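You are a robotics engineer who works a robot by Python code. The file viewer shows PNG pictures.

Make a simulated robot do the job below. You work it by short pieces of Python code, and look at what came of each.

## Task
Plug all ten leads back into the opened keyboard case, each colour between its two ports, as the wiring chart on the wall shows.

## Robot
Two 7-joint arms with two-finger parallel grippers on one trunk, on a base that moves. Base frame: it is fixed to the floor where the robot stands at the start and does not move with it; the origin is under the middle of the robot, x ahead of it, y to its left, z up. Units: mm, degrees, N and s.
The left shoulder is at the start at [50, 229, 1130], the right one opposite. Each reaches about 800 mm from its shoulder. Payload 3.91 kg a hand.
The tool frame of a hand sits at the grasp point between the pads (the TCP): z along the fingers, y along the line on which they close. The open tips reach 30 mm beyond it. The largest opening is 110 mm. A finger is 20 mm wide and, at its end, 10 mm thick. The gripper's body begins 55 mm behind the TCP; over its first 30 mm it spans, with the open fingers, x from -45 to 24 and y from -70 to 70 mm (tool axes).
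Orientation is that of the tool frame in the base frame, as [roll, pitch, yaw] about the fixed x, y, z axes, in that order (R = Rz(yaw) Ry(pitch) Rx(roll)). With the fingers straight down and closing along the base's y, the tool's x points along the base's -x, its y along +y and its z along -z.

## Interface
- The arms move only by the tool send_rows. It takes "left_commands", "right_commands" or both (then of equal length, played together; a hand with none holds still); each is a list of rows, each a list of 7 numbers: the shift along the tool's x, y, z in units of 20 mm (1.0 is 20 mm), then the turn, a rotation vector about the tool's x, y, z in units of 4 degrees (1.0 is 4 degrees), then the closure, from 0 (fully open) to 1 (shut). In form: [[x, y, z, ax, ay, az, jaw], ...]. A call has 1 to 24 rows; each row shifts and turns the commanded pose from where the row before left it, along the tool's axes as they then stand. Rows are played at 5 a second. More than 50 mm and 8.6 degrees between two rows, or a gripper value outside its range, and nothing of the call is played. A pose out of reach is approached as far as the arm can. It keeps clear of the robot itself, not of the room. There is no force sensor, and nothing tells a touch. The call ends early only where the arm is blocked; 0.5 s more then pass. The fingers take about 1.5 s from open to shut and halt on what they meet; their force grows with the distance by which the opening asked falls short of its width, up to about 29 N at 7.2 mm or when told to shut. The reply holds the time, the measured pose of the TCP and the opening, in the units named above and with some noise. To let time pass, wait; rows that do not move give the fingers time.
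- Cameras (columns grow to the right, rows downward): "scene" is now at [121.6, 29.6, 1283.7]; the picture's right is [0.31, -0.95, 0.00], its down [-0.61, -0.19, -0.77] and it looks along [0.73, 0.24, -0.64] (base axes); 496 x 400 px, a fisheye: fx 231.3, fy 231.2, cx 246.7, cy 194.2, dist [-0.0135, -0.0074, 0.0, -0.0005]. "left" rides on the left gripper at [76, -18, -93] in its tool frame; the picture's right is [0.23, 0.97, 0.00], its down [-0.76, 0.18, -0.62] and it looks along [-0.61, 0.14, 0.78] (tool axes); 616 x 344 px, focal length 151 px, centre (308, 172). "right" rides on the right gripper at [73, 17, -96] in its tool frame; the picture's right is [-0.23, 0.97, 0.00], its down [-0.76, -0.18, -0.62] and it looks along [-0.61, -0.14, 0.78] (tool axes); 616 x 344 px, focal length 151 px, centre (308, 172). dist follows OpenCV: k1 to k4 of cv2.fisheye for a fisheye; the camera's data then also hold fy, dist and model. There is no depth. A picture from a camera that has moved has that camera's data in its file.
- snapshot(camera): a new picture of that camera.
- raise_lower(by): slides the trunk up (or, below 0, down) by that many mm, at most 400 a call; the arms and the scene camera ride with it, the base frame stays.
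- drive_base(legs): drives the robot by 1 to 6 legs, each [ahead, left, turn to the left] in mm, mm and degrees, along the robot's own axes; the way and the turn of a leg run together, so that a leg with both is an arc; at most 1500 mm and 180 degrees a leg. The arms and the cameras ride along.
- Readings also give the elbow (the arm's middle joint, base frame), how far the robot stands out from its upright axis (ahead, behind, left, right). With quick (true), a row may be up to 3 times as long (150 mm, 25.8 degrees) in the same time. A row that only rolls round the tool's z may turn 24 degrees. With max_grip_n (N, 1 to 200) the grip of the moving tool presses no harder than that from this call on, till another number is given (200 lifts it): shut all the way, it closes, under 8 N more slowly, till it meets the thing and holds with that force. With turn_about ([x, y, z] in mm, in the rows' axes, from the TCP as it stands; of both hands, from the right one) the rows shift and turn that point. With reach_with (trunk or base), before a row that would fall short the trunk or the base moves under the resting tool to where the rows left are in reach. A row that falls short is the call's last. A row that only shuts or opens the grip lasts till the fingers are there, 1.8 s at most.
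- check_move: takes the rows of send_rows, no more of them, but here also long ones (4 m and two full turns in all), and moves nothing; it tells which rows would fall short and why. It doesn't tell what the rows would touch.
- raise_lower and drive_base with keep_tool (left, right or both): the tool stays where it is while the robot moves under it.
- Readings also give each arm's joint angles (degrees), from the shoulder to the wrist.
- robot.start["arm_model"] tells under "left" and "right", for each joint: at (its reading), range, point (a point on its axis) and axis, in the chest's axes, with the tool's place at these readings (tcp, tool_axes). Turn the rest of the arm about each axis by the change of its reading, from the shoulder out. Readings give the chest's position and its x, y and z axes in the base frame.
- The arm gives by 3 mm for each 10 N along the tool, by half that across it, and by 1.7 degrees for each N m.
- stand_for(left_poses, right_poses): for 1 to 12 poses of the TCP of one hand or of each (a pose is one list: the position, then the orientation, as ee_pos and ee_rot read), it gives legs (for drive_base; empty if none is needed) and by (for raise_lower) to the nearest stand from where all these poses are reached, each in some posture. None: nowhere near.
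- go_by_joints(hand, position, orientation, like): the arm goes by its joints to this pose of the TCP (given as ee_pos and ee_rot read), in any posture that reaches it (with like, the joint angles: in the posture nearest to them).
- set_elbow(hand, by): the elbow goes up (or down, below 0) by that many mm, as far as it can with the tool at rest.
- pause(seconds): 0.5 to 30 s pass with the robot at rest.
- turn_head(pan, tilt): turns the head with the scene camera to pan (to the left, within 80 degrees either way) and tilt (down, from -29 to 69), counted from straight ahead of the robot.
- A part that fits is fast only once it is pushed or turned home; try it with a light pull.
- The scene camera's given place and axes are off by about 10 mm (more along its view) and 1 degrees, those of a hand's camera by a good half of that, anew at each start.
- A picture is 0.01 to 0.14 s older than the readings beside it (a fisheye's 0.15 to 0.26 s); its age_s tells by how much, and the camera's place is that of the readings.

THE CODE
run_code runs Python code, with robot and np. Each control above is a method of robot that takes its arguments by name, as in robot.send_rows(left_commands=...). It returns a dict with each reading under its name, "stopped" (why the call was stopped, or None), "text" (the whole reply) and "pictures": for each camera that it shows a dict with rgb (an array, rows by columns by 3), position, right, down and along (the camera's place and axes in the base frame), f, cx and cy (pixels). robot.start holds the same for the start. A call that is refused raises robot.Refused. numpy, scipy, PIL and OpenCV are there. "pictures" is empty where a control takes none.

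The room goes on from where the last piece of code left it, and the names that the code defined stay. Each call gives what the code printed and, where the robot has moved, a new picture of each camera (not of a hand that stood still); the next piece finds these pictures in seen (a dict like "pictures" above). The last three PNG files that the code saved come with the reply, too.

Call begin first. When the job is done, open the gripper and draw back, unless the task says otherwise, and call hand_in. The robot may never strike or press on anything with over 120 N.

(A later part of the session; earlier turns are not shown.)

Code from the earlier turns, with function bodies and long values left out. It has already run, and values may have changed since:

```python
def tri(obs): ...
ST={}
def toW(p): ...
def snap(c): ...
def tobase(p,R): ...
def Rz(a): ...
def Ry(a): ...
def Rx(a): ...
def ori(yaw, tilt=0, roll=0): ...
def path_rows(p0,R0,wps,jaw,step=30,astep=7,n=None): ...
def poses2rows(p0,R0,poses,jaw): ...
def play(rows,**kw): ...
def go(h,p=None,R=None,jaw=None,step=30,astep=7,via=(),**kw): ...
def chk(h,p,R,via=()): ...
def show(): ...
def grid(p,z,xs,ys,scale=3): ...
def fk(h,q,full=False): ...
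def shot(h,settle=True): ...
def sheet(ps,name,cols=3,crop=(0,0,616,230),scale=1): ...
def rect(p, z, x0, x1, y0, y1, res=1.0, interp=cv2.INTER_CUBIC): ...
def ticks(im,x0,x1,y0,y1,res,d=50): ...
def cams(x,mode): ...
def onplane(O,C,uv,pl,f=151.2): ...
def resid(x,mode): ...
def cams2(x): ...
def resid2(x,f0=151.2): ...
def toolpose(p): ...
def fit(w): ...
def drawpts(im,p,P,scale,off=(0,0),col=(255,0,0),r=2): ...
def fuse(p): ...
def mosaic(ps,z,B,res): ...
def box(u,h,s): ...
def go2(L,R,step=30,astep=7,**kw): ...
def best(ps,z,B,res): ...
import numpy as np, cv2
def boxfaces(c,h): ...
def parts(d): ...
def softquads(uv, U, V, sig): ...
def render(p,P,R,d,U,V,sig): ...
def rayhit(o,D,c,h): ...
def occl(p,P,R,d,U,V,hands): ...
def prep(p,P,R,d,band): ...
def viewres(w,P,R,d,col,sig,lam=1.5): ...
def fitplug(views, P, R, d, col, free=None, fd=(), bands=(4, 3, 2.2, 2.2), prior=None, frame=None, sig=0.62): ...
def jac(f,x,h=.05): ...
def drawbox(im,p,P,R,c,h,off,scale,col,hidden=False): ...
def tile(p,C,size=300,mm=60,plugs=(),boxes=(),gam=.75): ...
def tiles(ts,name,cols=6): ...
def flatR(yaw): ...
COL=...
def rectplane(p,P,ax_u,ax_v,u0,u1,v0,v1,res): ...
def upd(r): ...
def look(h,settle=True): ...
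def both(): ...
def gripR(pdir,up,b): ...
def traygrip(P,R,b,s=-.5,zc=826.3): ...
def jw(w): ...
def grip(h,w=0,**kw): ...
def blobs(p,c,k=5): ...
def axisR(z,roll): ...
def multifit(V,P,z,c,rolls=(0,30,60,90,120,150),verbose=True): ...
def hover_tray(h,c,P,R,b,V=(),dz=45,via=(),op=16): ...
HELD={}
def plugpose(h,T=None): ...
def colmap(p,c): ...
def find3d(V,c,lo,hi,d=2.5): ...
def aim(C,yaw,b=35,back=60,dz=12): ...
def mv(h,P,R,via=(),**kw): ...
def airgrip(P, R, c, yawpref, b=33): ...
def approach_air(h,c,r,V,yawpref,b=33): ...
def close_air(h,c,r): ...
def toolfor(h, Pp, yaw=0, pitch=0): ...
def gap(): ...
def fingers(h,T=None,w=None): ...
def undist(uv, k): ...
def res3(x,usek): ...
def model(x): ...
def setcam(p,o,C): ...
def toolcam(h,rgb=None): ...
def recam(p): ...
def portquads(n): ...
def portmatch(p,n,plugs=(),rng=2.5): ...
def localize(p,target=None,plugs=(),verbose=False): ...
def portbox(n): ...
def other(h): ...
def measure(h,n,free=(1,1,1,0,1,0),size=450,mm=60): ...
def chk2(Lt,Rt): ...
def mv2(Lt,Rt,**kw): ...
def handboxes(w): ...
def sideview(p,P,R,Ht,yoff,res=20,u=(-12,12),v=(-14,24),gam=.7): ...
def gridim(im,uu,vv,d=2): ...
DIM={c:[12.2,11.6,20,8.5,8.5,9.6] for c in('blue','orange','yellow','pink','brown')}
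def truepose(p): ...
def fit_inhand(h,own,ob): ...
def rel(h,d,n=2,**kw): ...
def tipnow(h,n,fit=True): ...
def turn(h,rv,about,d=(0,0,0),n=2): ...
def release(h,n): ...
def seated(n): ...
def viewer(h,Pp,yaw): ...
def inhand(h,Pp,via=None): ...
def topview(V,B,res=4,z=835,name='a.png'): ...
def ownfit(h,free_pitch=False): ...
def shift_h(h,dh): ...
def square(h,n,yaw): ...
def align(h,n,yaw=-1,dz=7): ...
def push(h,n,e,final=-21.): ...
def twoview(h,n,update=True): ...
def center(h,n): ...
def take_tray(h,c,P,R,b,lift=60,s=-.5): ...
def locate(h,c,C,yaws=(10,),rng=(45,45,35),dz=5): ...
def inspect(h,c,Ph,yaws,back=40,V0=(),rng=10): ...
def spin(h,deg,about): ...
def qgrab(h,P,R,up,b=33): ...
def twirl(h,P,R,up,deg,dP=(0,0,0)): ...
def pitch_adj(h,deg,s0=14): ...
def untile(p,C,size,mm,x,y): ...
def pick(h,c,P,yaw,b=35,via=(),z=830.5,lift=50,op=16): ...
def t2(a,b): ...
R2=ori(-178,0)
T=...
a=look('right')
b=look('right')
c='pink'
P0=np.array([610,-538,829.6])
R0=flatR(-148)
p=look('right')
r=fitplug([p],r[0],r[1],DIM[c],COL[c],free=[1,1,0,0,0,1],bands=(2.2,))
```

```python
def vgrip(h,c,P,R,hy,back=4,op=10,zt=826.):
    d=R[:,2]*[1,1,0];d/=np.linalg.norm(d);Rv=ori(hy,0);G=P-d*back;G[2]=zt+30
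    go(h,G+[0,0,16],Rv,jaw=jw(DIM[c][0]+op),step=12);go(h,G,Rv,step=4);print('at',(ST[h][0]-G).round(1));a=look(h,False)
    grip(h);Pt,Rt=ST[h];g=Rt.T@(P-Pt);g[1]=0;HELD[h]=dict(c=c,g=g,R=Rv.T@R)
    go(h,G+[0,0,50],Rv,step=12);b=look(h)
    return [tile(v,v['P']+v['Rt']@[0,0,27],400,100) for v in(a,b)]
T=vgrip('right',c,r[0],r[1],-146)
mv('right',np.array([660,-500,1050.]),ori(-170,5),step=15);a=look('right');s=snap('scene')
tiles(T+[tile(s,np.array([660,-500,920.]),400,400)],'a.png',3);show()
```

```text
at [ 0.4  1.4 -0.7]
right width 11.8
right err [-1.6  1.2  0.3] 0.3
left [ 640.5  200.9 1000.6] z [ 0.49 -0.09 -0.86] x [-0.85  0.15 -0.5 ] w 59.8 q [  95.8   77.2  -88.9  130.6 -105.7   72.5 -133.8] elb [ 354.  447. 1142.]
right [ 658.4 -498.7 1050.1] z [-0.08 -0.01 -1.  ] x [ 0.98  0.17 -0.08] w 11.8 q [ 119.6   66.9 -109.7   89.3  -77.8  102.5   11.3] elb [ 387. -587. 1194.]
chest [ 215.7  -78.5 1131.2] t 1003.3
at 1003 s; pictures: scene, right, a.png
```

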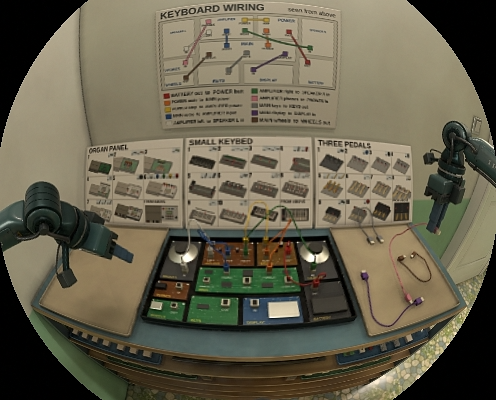

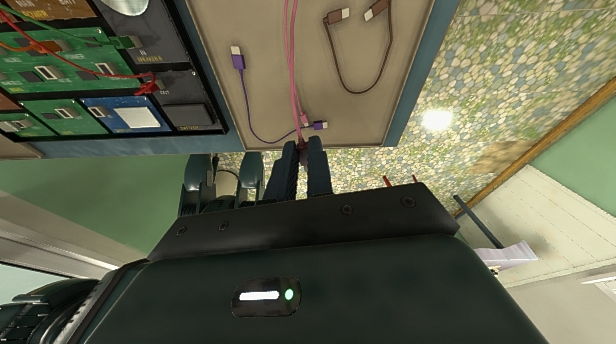

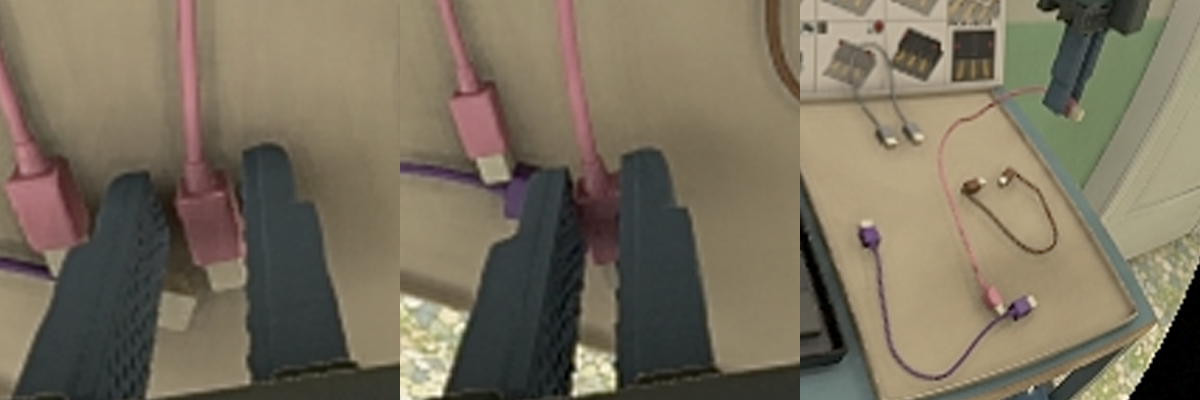

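```python
ok=mv('right',np.array([650,-450,1300.]),ori(-255,50),via=[(np.array([660,-480,1150.]),ori(-200,20)),(np.array([655,-465,1230.]),ori(-230,38))],step=12,astep=4)
robot.pause(seconds=1);a=look('right');s=snap('scene');show()
tiles([tile(s,np.array([650,-450,1050.]),600,600)],'a.png',3)
```

```text
NO right hand would fall short: row 2, 3 (row 2: joint 3, 6 at its end (1 is at the shoulder); short by 61.0 mm and 26.0 degrees; the last pose is in reach with the trunk moved by 50.0 mm; with reach_with the robot looks for a place from which the rows are in reach)
left [ 640.5  200.9 1000.6] z [ 0.49 -0.09 -0.86] x [-0.85  0.15 -0.5 ] w 59.8 q [  95.8   77.2  -88.9  130.6 -105.7   72.5 -133.8] elb [ 354.  447. 1142.]
right [ 658.4 -498.8 1050.1] z [-0.08 -0.01 -1.  ] x [ 0.98  0.17 -0.08] w 11.8 q [ 119.6   66.9 -109.7   89.3  -77.8  102.5   11.3] elb [ 387. -587. 1194.]
chest [ 215.7  -78.5 1131.2] t 1004.8
at 1005 s; pictures: scene, a.png
```

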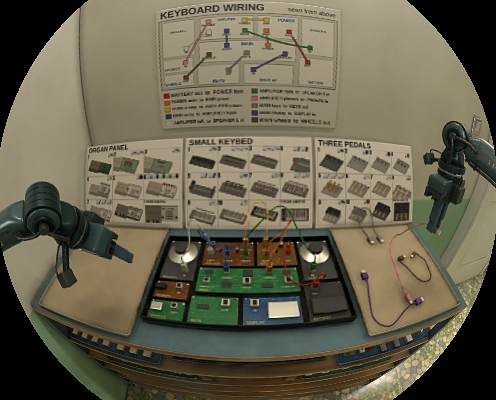

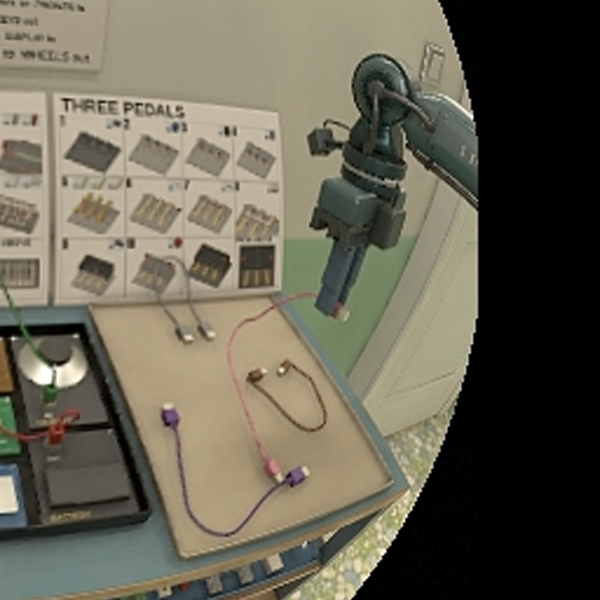

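```python
def oz(az,t,r): return ori(az,t)@Rz(r)
via=[(np.array([665,-480,1130.]),oz(35,28,230)),(np.array([665,-465,1220.]),oz(45,50,275))]
ok=mv('right',np.array([665,-440,1310.]),oz(50,65,330),via=via,step=12,astep=4)
robot.pause(seconds=1);a=look('right');s=snap('scene');show()
tiles([tile(s,np.array([650,-450,1050.]),600,600)],'a.png',3)
```

```text
left [ 640.6  200.9 1000.5] z [ 0.49 -0.09 -0.86] x [-0.85  0.15 -0.5 ] w 59.8 q [  95.8   77.2  -88.9  130.6 -105.7   72.5 -133.8] elb [ 354.  447. 1142.]
right [ 667.  -440.  1309.6] z [ 0.59  0.69 -0.43] x [ 0.14 -0.61 -0.78] w 11.8 q [134.5  76.8 -93.3  87.1 -46.7  73.7 122. ] elb [ 332. -606. 1197.]
chest [ 215.8  -78.5 1130.8] t 1014.7
at 1015 s; pictures: scene, right, a.png
```

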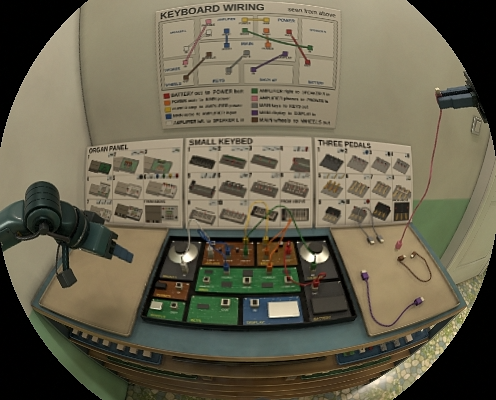

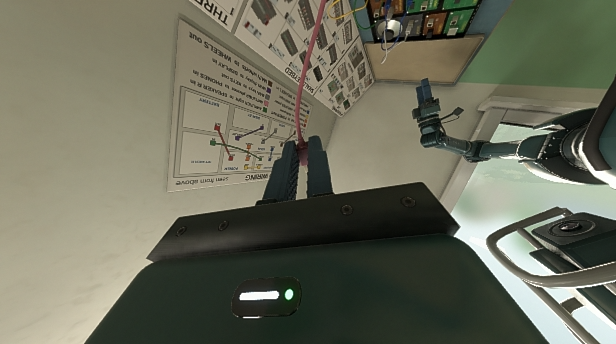

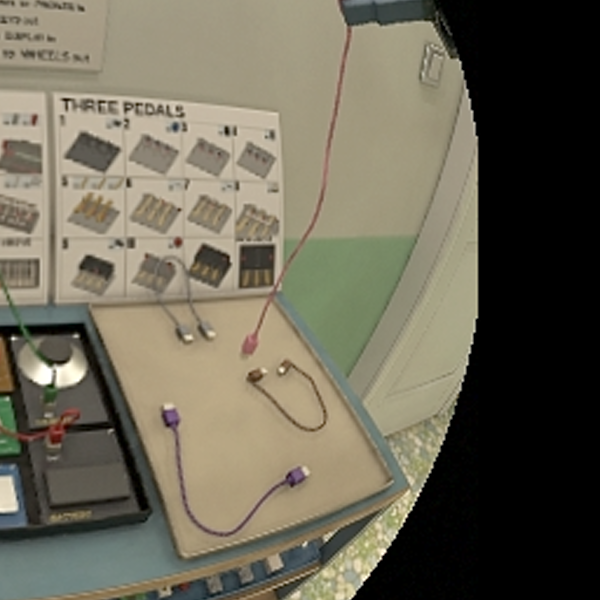

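```python
ok=mv('right',np.array([630,-20,1370.]),oz(65,65,345),via=[(np.array([630,-400,1370.]),oz(50,68,335))],step=14,astep=4)
robot.pause(seconds=3);s=snap('scene');show()
Ph,T,V=locate('left',c,[650,0,965],yaws=(-10,))
tiles(T+[tile(s,Ph,300,300)],'a.png',3)
```

```text
right err [-3.4  1.   1.3] 0.4
left [ 640.6  200.1 1000.9] z [ 0.49 -0.09 -0.87] x [-0.85  0.15 -0.5 ] w 59.8 q [  95.6   77.2  -89.   130.7 -105.9   72.3 -133.7] elb [ 354.  448. 1142.]
right [ 626.6  -19.  1371.3] z [ 0.38  0.82 -0.42] x [ 0.06 -0.47 -0.88] w 11.8 q [ 145.7   27.7 -100.7   92.9  -42.    38.4  167.5] elb [ 429. -434. 1366.]
chest [ 216.3  -79.9 1133.8] t 1022.7
NO left hand would fall short: row 1 (row 1: joint 4 at its end (1 is at the shoulder); short by 108.0 mm and 3.0 degrees; the last pose is in reach with the trunk moved by -100.0 mm; with reach_with the robot looks for a place from which the rows are in reach)
found [605. -45. 930.] nan
at 1026 s; pictures: scene, right, a.png
```

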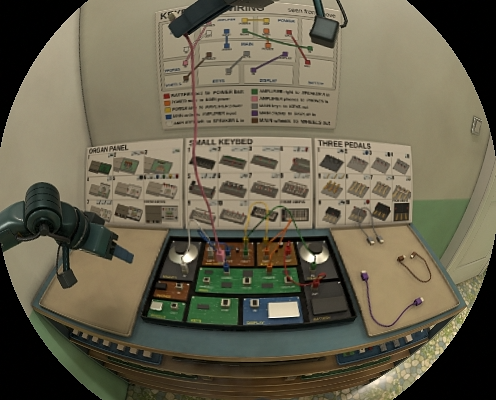

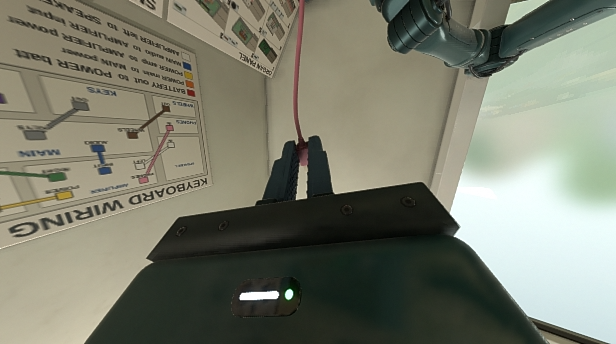

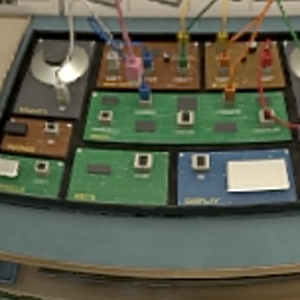

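```python
mv('right',np.array([660,-40,1375.]),oz(62,65,340),step=8);robot.pause(seconds=3);s=snap('scene')
V=[]
for y in(-35,0):
    if mv('left',*aim(np.array([675,-15,965.]),y,back=70,dz=8),jaw=jw(80)): V.append(look('left'))
Ph,sc=find3d(V,c,np.array([630,-60,930.]),np.array([720,30,1000.]));print(Ph,sc)
tiles([tile(v,Ph,400,120) for v in V+[s]],'a.png',3)
```

```text
right err [ 1.7 -1.5  0.5] 0.1
[690.  -37.5 997.5] -1.0598241832317719
at 1035 s; pictures: scene, right, left, a.png
```

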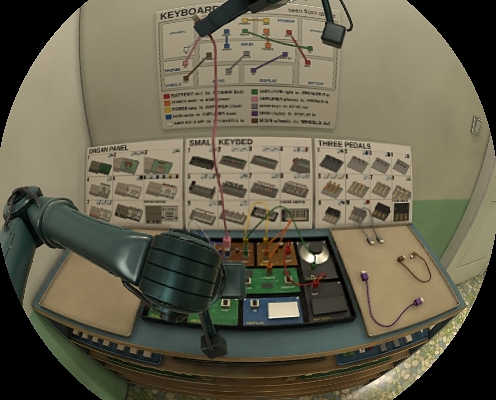

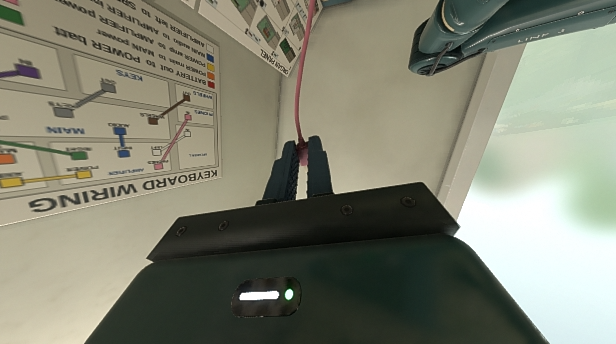

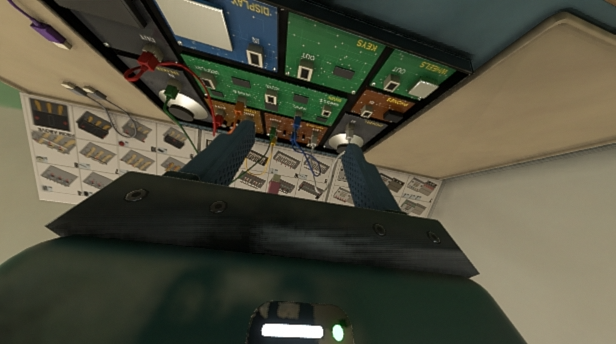

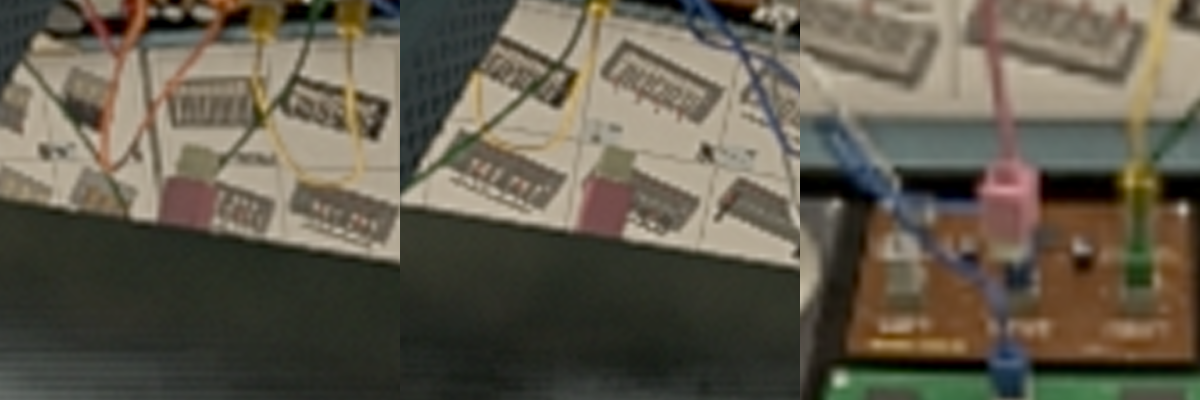

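```python
rel('right',[-8,0,-35],n=6);robot.pause(seconds=2)
r,V=inspect('left',c,Ph+[-8,0,-33],(5,-25,-45),rng=14)
print(r[0].round(1),r[1].round(2),r[3])
tiles([tile(v,r[0],400,70,plugs=[r[:3]]) for v in V],'a.png',3)
```

```text
left err [-0.9 -1.9 -0.7] 0.2
blob [681.8 -39.  975.5] -0.78
[679.6 -37.5 969.1] z [ 0.04  0.04 -1.  ] x [ 0.98 -0.22  0.03] 8.5
[679.6 -37.5 969.1] z [ 0.04  0.05 -1.  ] x [ 0.98 -0.22  0.03] 8.52
[679.8 -37.6 969. ] z [ 0.05  0.05 -1.  ] x [-0.24 -0.97 -0.06] 8.7
[680.2 -38.1 968.8] z [ 0.02  0.04 -1.  ] x [ 0.89 -0.46  0.  ] 9.38
[679.6 -37.5 969.1] [[ 0.98 -0.21  0.04]
 [-0.22 -0.98  0.04]
 [ 0.03 -0.05 -1.  ]] 8.50054324520014
at 1044 s; pictures: scene, right, left, a.png
```

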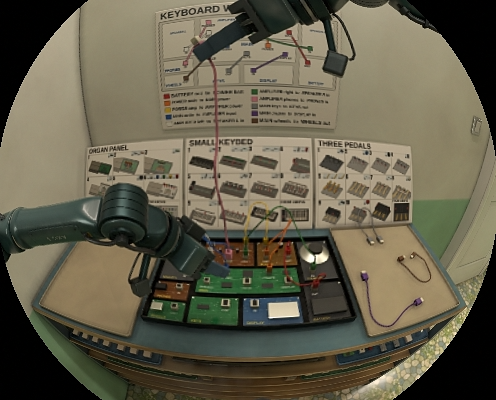

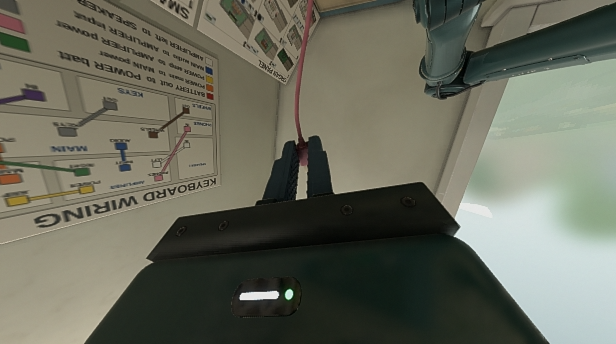

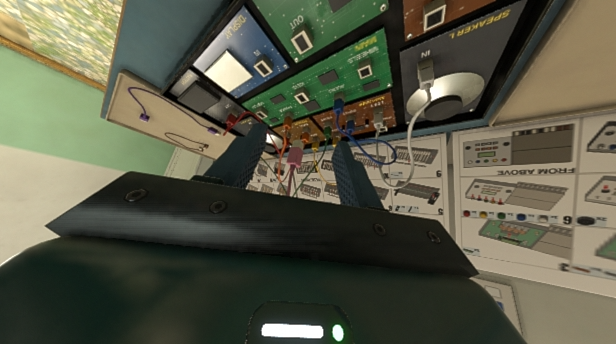

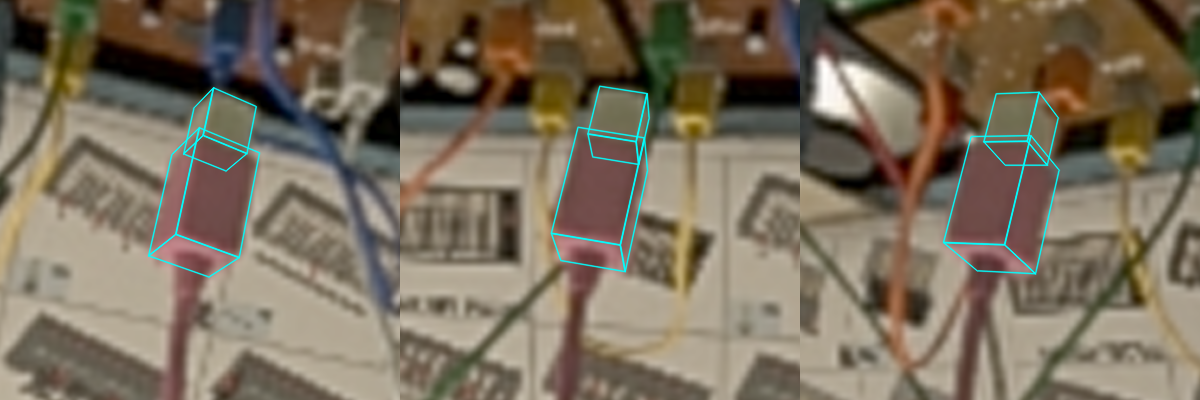

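```python
r2,T=approach_air('left',c,r,V,-12)
if r2[3]<14: T.append(close_air('left',c,r2));print(HELD['left']['g'])
tiles(T,'a.png',3)
```

```text
yaw -12
moved [-0.   0.2  0. ] 8.6
in hand [ 1.  0. 26.] 9.6
left width 11.4
[ 0.99841394  0.         25.97422977]
at 1050 s; pictures: scene, left, a.png
```

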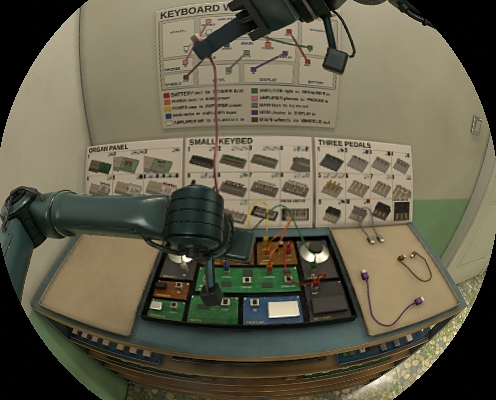

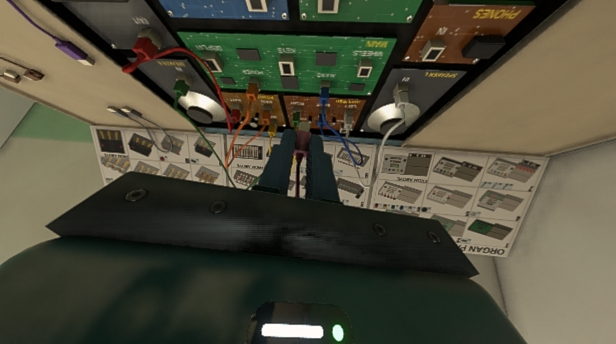

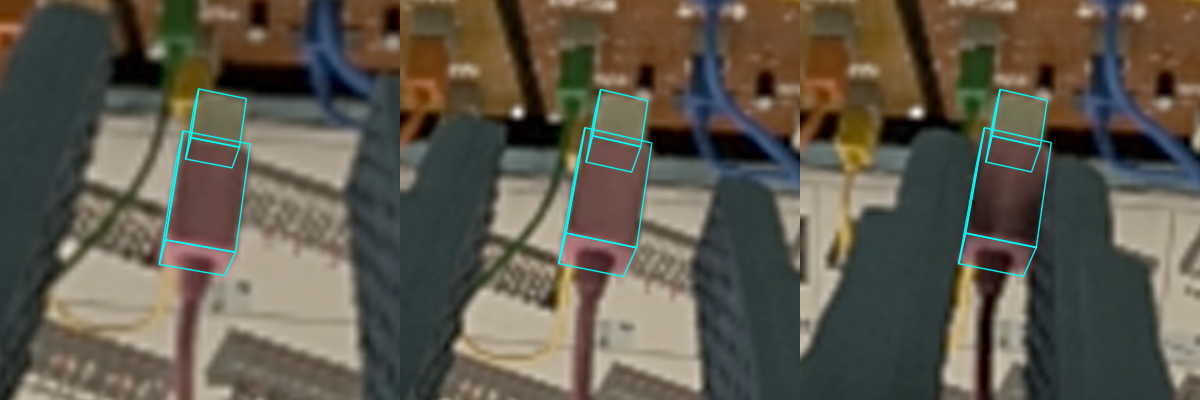

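```python
A=lambda *a:np.array(a,float)
SW=[((A(650,70,1090),oz(-20,40,-20)),(A(650,-180,1240),oz(55,58,310))),
    ((A(645,70,1230),oz(-55,50,-100)),(A(650,-150,1120),oz(55,48,245)))]
T=[]
for L_,R_ in SW:
    if not mv2(L_,R_,step=14,astep=5): break
    s=snap('scene');T.append(tile(s,A(650,-40,1130),500,600))
tiles(T,'a.png',3);show()
```

```text
left [ 646.2   71.3 1231. ] z [ 0.44 -0.63 -0.64] x [-0.74 -0.65  0.14] w 11.4 q [100.9  57.7 -58.3 112.6 -72.7  74.6 -72. ] elb [ 440.  405. 1175.]
right [ 650.9 -151.3 1121.3] z [ 0.42  0.61 -0.67] x [ 0.91 -0.28  0.31] w 11.8 q [ 128.    50.7 -109.7  122.6  -78.2   40.3   83.3] elb [ 438. -539. 1255.]
chest [ 216.5  -79.6 1131.8] t 1055.9
at 1056 s; pictures: scene, right, left, a.png
```

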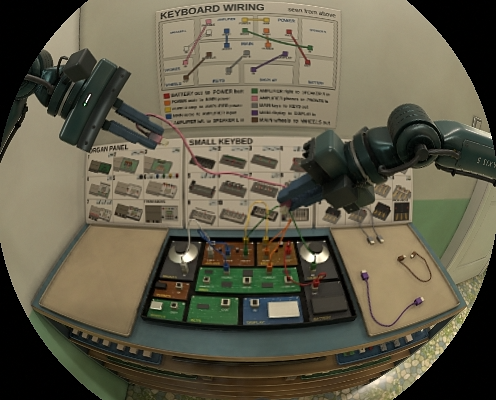

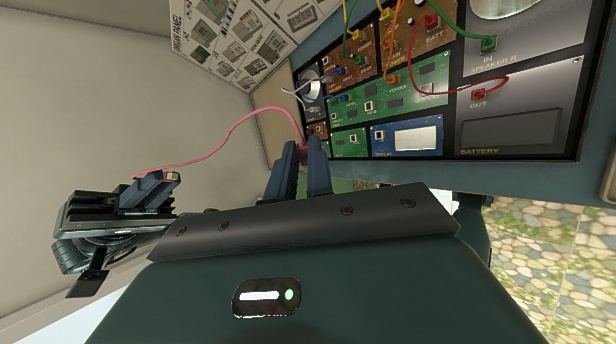

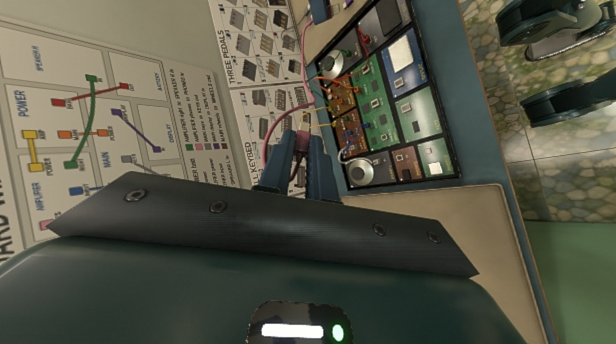

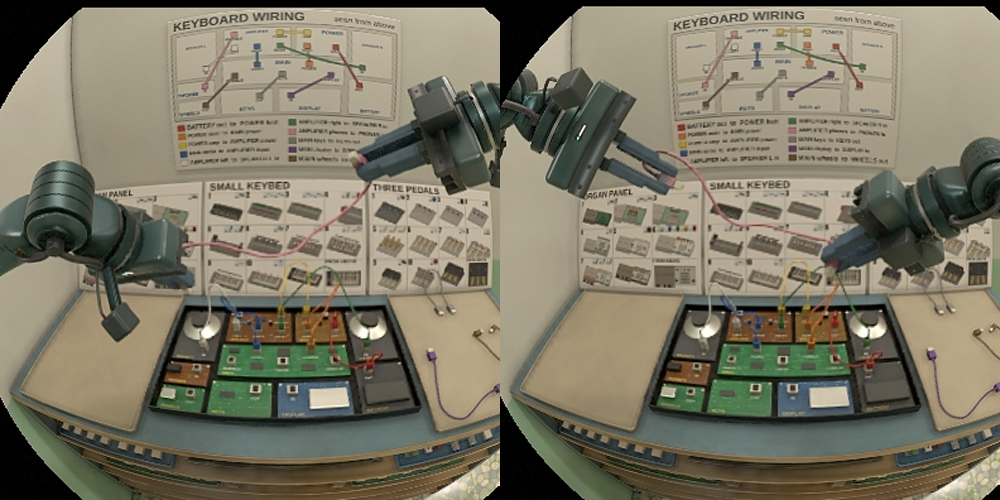

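```python
T=[]
for L_,R_ in [((A(665,-10,1300),oz(-80,47,-160)),(A(660,-90,1050),oz(50,42,195))),((A(670,-50,1322),oz(-90,45,-180)),(A(660,-40,1010),oz(45,40,180)))]:
    if not mv2(L_,R_,step=12,astep=5): break
    s=snap('scene');T.append(tile(s,A(650,-40,1130),500,600))
tiles(T,'a.png',3);show()
```

```text
left [ 669.6  -49.1 1322.8] z [ 0.   -0.71 -0.71] x [-0.   -0.71  0.71] w 11.4 q [115.4  24.8 -65.7  70.4 -52.8  89.8 -26. ] elb [ 524.  262. 1263.]
right [ 661.3  -39.2 1010.4] z [ 0.46  0.45 -0.77] x [0.54 0.55 0.64] w 11.8 q [ 119.7   20.3 -116.   115.6 -108.8   40.6   64.2] elb [ 529. -402. 1271.]
chest [ 217.3  -79.3 1131.9] t 1060.1
at 1060 s; pictures: scene, right, left, a.png
```

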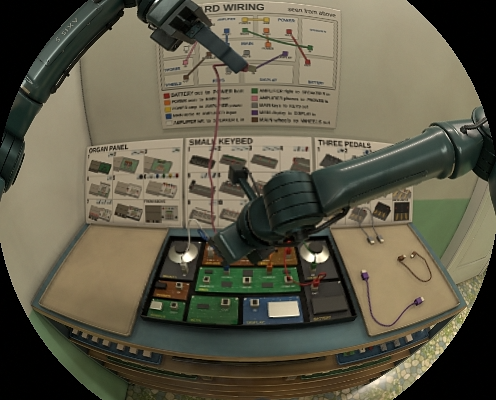

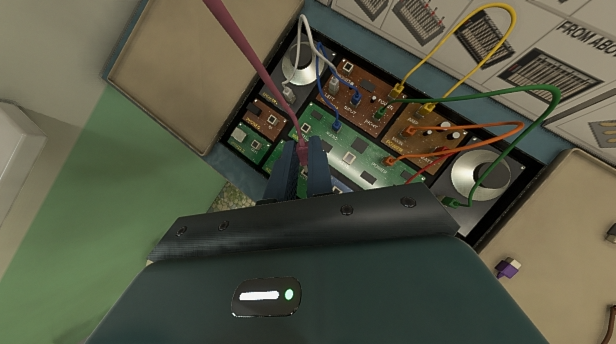

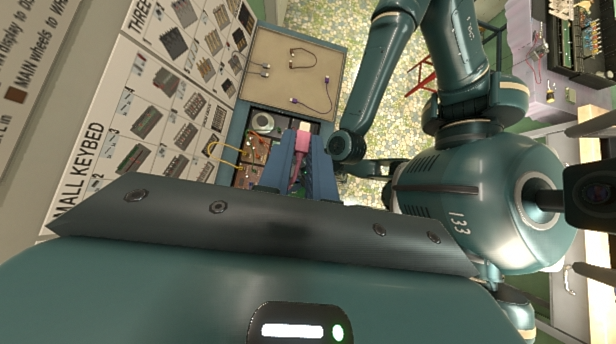

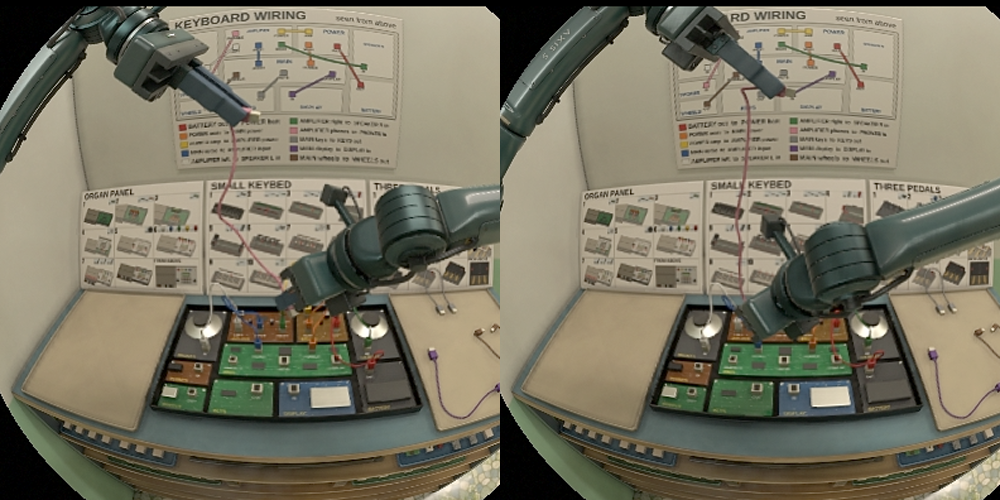

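```python
Pa=plugpose('right')[0];grip('right',45);del HELD['right']
Pt,Rt=ST['right'];go('right',Pt-A(1,1,0)*50+[0,0,10],Rt,step=10);a=look('right')
mv('right',*aim(Pa,35,back=75,dz=8),via=[(A(610,-90,1020),oz(40,38,90))],jaw=jw(80))
rel('left',[0,-40,0],n=8);robot.pause(seconds=2)
V=[look('right')]
if mv('right',*aim(Pa+[0,-40,0],5,back=70,dz=8)): V.append(look('right'))
Ph,sc=find3d(V,c,Pa+[-40,-85,-40],Pa+[40,5,30]);print(Pa,Ph,sc)
tiles([tile(a,Pa,400,120)]+[tile(v,Ph,400,120) for v in V],'a.png',3)
```

```text
right width 44.8
right err [-1.9  0.8 -1.1] 0.1
[670.41675982 -30.35575707 987.40002115] [ 677.91675982  -77.85575707 1002.40002115] -0.7375060129101586
at 1076 s; pictures: scene, right, left, a.png
```

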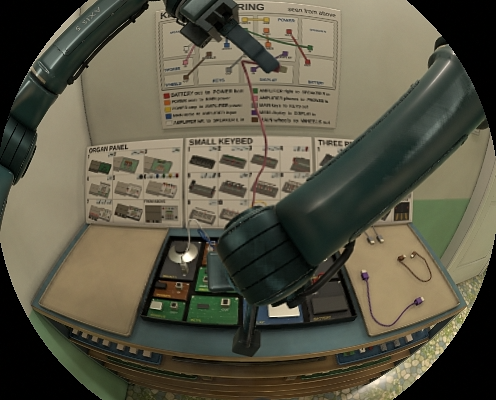

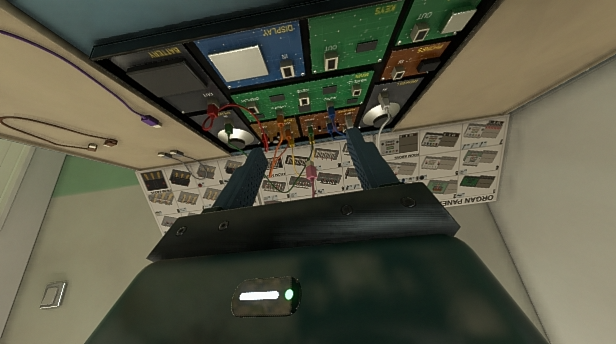

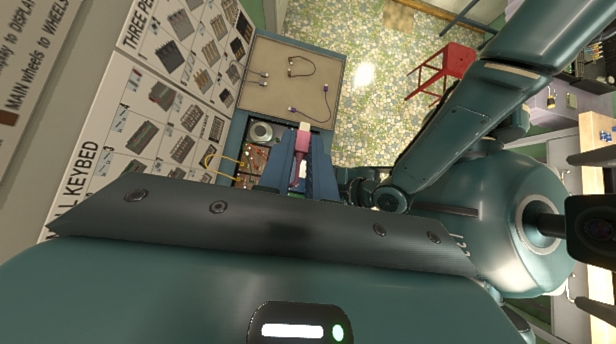

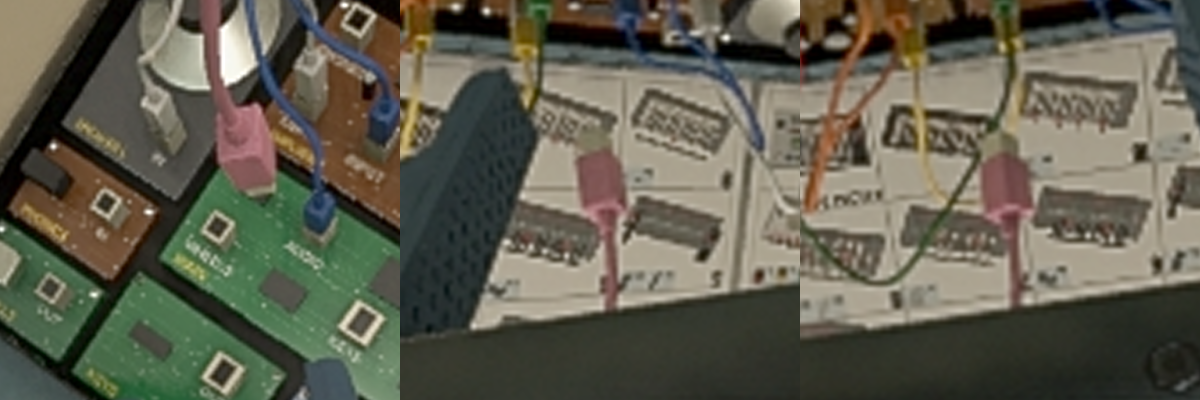

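```python
rel('left',[0,0,-25],n=6);robot.pause(seconds=2)
r,V=inspect('right',c,Ph+[0,0,-28],(0,28,50),rng=14)
print(r[0].round(1),r[1].round(2),r[3])
tiles([tile(v,r[0],400,70,plugs=[r[:3]]) for v in V],'a.png',3)
```

```text
right err [-2.2  0.3  0.1] 0.4
blob [691.4 -79.4 972.9] -0.67
[693.4 -78.4 966.5] z [ 0.05 -0.02 -1.  ] x [ 0.42 -0.9   0.04] 15.35
[693.3 -78.6 966.4] z [ 0.04 -0.02 -1.  ] x [0.96 0.28 0.03] 15.39
[695.  -78.1 966.4] z [ 0.1   0.01 -0.99] x [ 0.76 -0.65  0.07] 15.4
[692.5 -77.8 966.7] z [ 0.01  0.09 -1.  ] x [ 0.69 -0.72 -0.06] 15.93
[693.4 -78.4 966.5] [[ 0.42 -0.9   0.05]
 [-0.9  -0.43 -0.02]
 [ 0.04 -0.04 -1.  ]] 15.347014277596449
at 1085 s; pictures: scene, right, left, a.png
```

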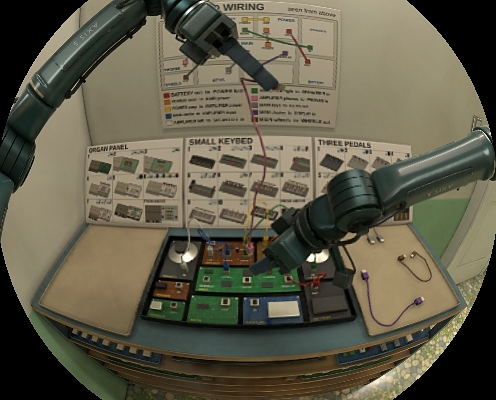

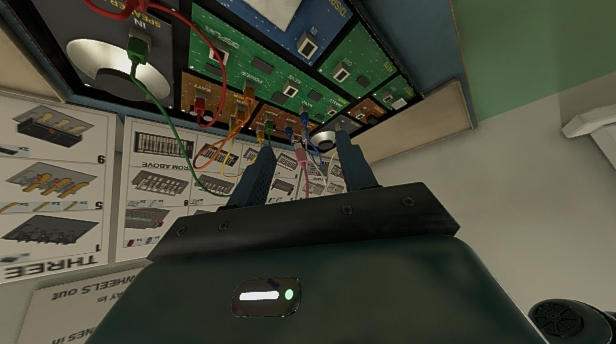

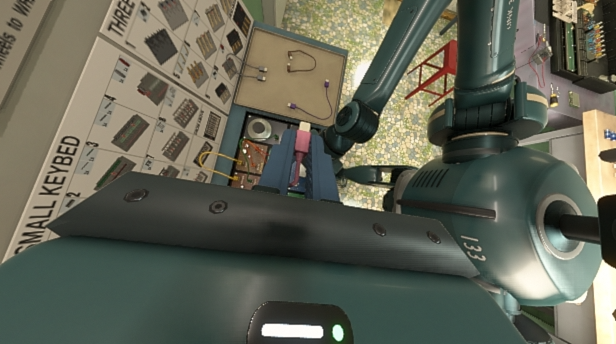

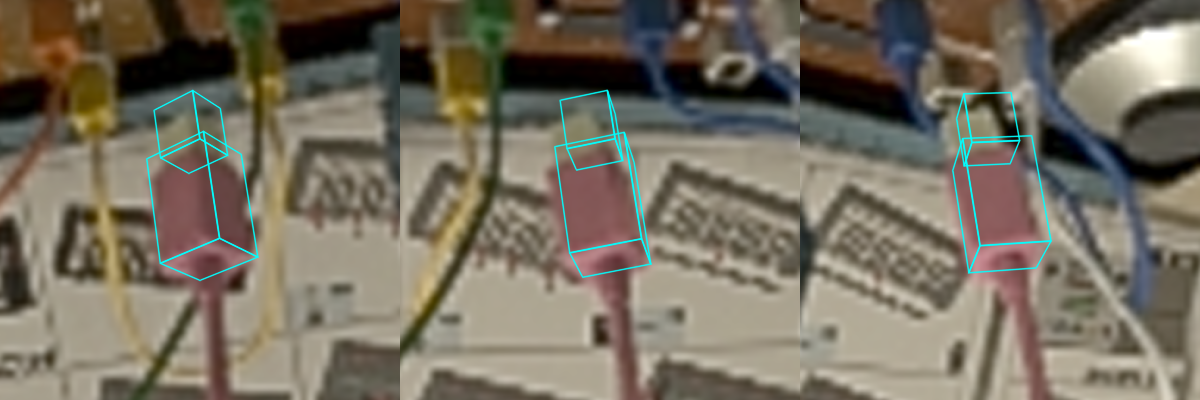

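```python
robot.pause(seconds=6)
F=[look('right',False) for i in range(4)]
r,V=inspect('right',c,A(693,-79,970),(50,28,0),rng=10)
print(r[0].round(1),r[1].round(2),r[3])
tiles([tile(v,r[0],300,70,plugs=[r[:3]]) for v in F+V],'a.png',4)
```

```text
blob [691.8 -80.2 973.8] -0.69
[695.  -78.4 967.4] z [ 0.22 -0.03 -0.98] x [0.81 0.57 0.16] 11.66
[694.9 -78.4 967.4] z [ 0.22 -0.03 -0.97] x [ 0.53 -0.84  0.15] 11.97
[694.9 -78.3 967.5] z [ 0.22 -0.03 -0.97] x [ 0.53 -0.84  0.15] 11.99
[694.2 -78.2 967.6] z [ 0.19 -0.   -0.98] x [ 0.75 -0.65  0.15] 13.21
[695.  -78.4 967.4] [[ 0.81  0.55  0.22]
 [ 0.57 -0.82 -0.03]
 [ 0.16  0.15 -0.98]] 11.664221567588175
at 1096 s; pictures: scene, right, a.png
```

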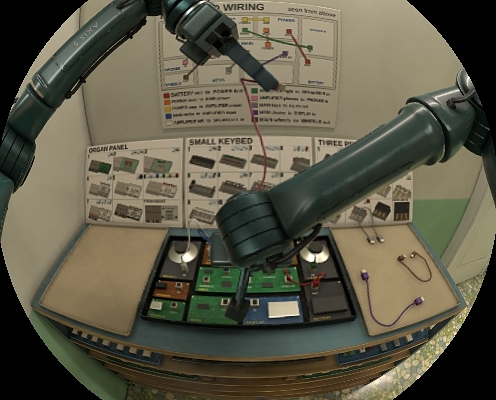

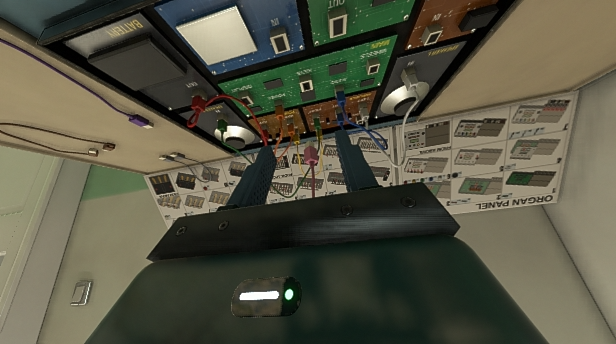

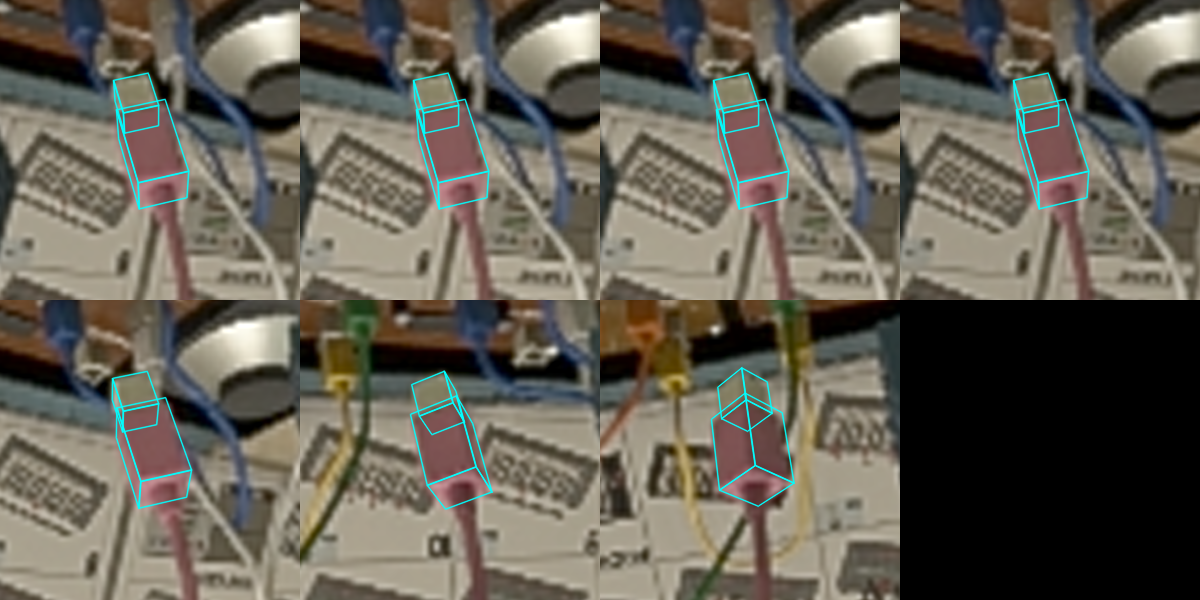

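```python
r2,T=approach_air('right',c,r,V,35)
if r2[3]<14: T.append(close_air('right',c,r2));print(HELD['right']['g'])
tiles(T,'a.png',3)
```

```text
yaw 35
moved [ 0.  -0.2  0. ] 11.4
right err [-1.3  2.4 -0.6] 0.2
in hand [ 1.5  1.1 26.5] 9.8
right width 11.4
[ 1.457075    0.         26.48300034]
at 1102 s; pictures: scene, right, a.png
```

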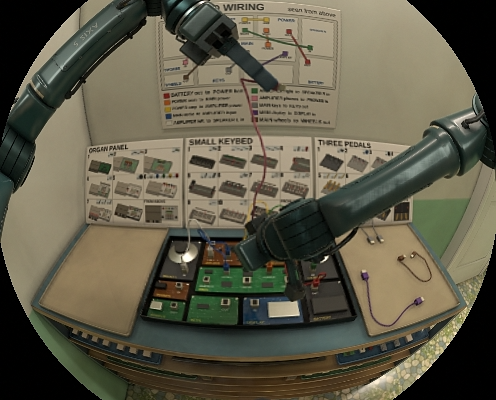

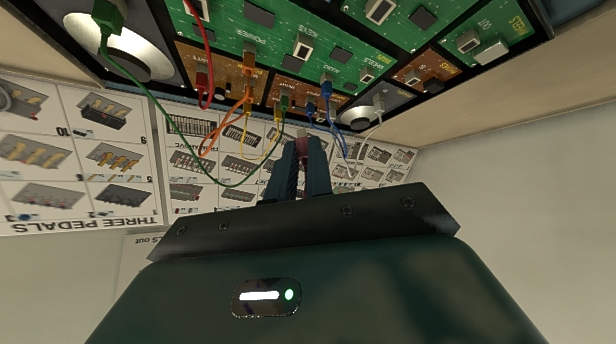

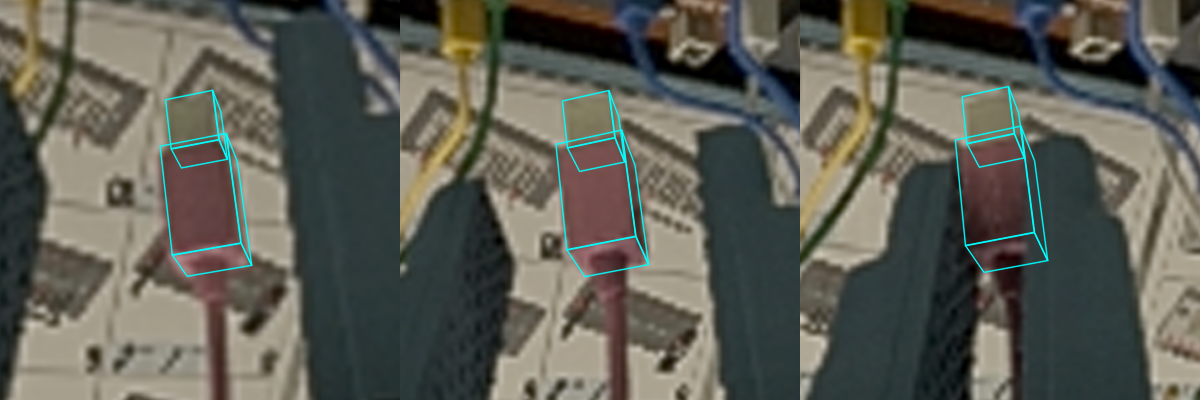

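```python
T=[]
seq=[((A(665,20,1200),oz(-90,42,-235)),toolfor('right',[670,-110,985],20)),
     ((A(665,90,1110),oz(-90,38,-300)),toolfor('right',[660,-110,985],10)),
     (toolfor('left',[690,90,1010],269),toolfor('right',[660,-90,985],0))]
for L_,R_ in seq:
    if not mv2(L_,R_,step=14,astep=5): break
    s=snap('scene');T.append(tile(s,A(650,-10,1080),450,500))
tiles(T,'a.png',3);show()
```

```text
left [ 691.5  103.8 1032.2] z [-0.01 -0.55 -0.84] x [ 0.02  0.84 -0.55] w 11.4 q [ 109.2   54.2 -105.1   96.6  -52.    68.9  124.2] elb [ 458.  389. 1190.]
right [ 646.1  -88.8 1007.8] z [ 0.54 -0.   -0.84] x [-0.84  0.   -0.54] w 11.4 q [ 131.5    9.  -121.6  116.4  -95.8   59.3  -73.2] elb [ 504. -343. 1326.]
chest [ 216.6  -79.1 1131.4] t 1111.3
at 1111 s; pictures: scene, right, left, a.png
```

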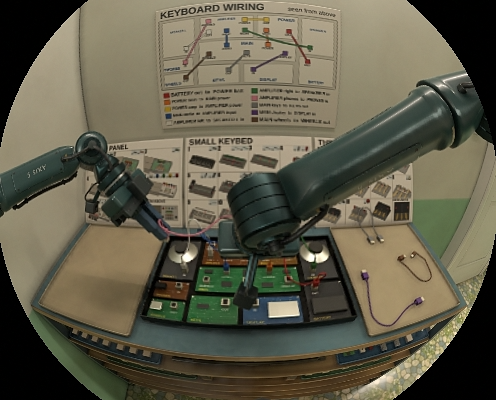

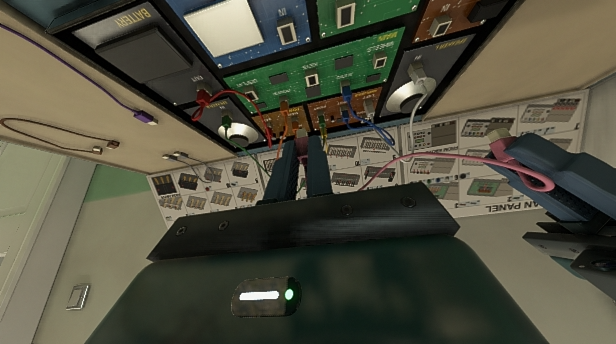

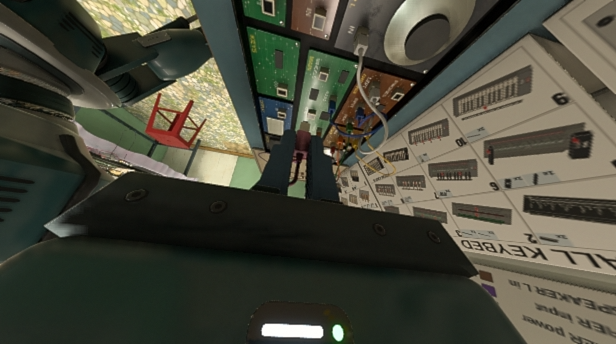

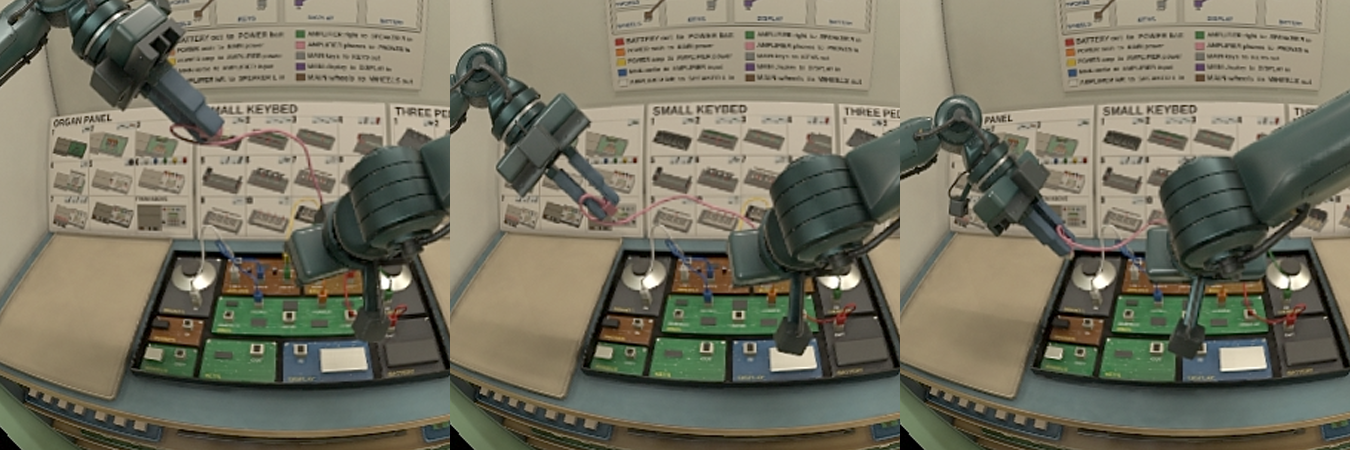

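```python
T=[]
if mv2(toolfor('left',[685,90,985],269),toolfor('right',[640,-20,975],0),step=12):
    own=look('left');ob=look('right',False);T+=fit_inhand('left',own,ob)
C=A(700,-60,990)
if mv2(toolfor('left',C+[-85,155,-22],232),toolfor('right',C,0),step=12):
    own=look('right');ob=look('left',False);T+=fit_inhand('right',own,ob)
tiles([cv2.resize(t,(400,400)) for t in T],'a.png',3);print(gap())
```

```text
left loc [ 0.5 -0.8 -0.1 -0.  -0.   0. ] 5 rms 0.14 []
right loc [ 0.1 -0.7  0.1 -0.1 -0.  -0. ] 5 rms 0.04 []
g [ 0.48 -0.15 25.75] was [ 1.  0. 26.] b 32.1 cost 12.7
right loc [-0.  -0.1 -0.  -0.   0.  -0. ] 2 rms 0.01 []
left loc [ 0.5 -1.2  0.  -0.  -0.   0. ] 3 rms 0.13 []
g [ 0.92  0.16 26.06] was [ 1.5  0.  26.5] b 36.3 cost 11.9
178.0
at 1116 s; pictures: scene, right, left, a.png
```

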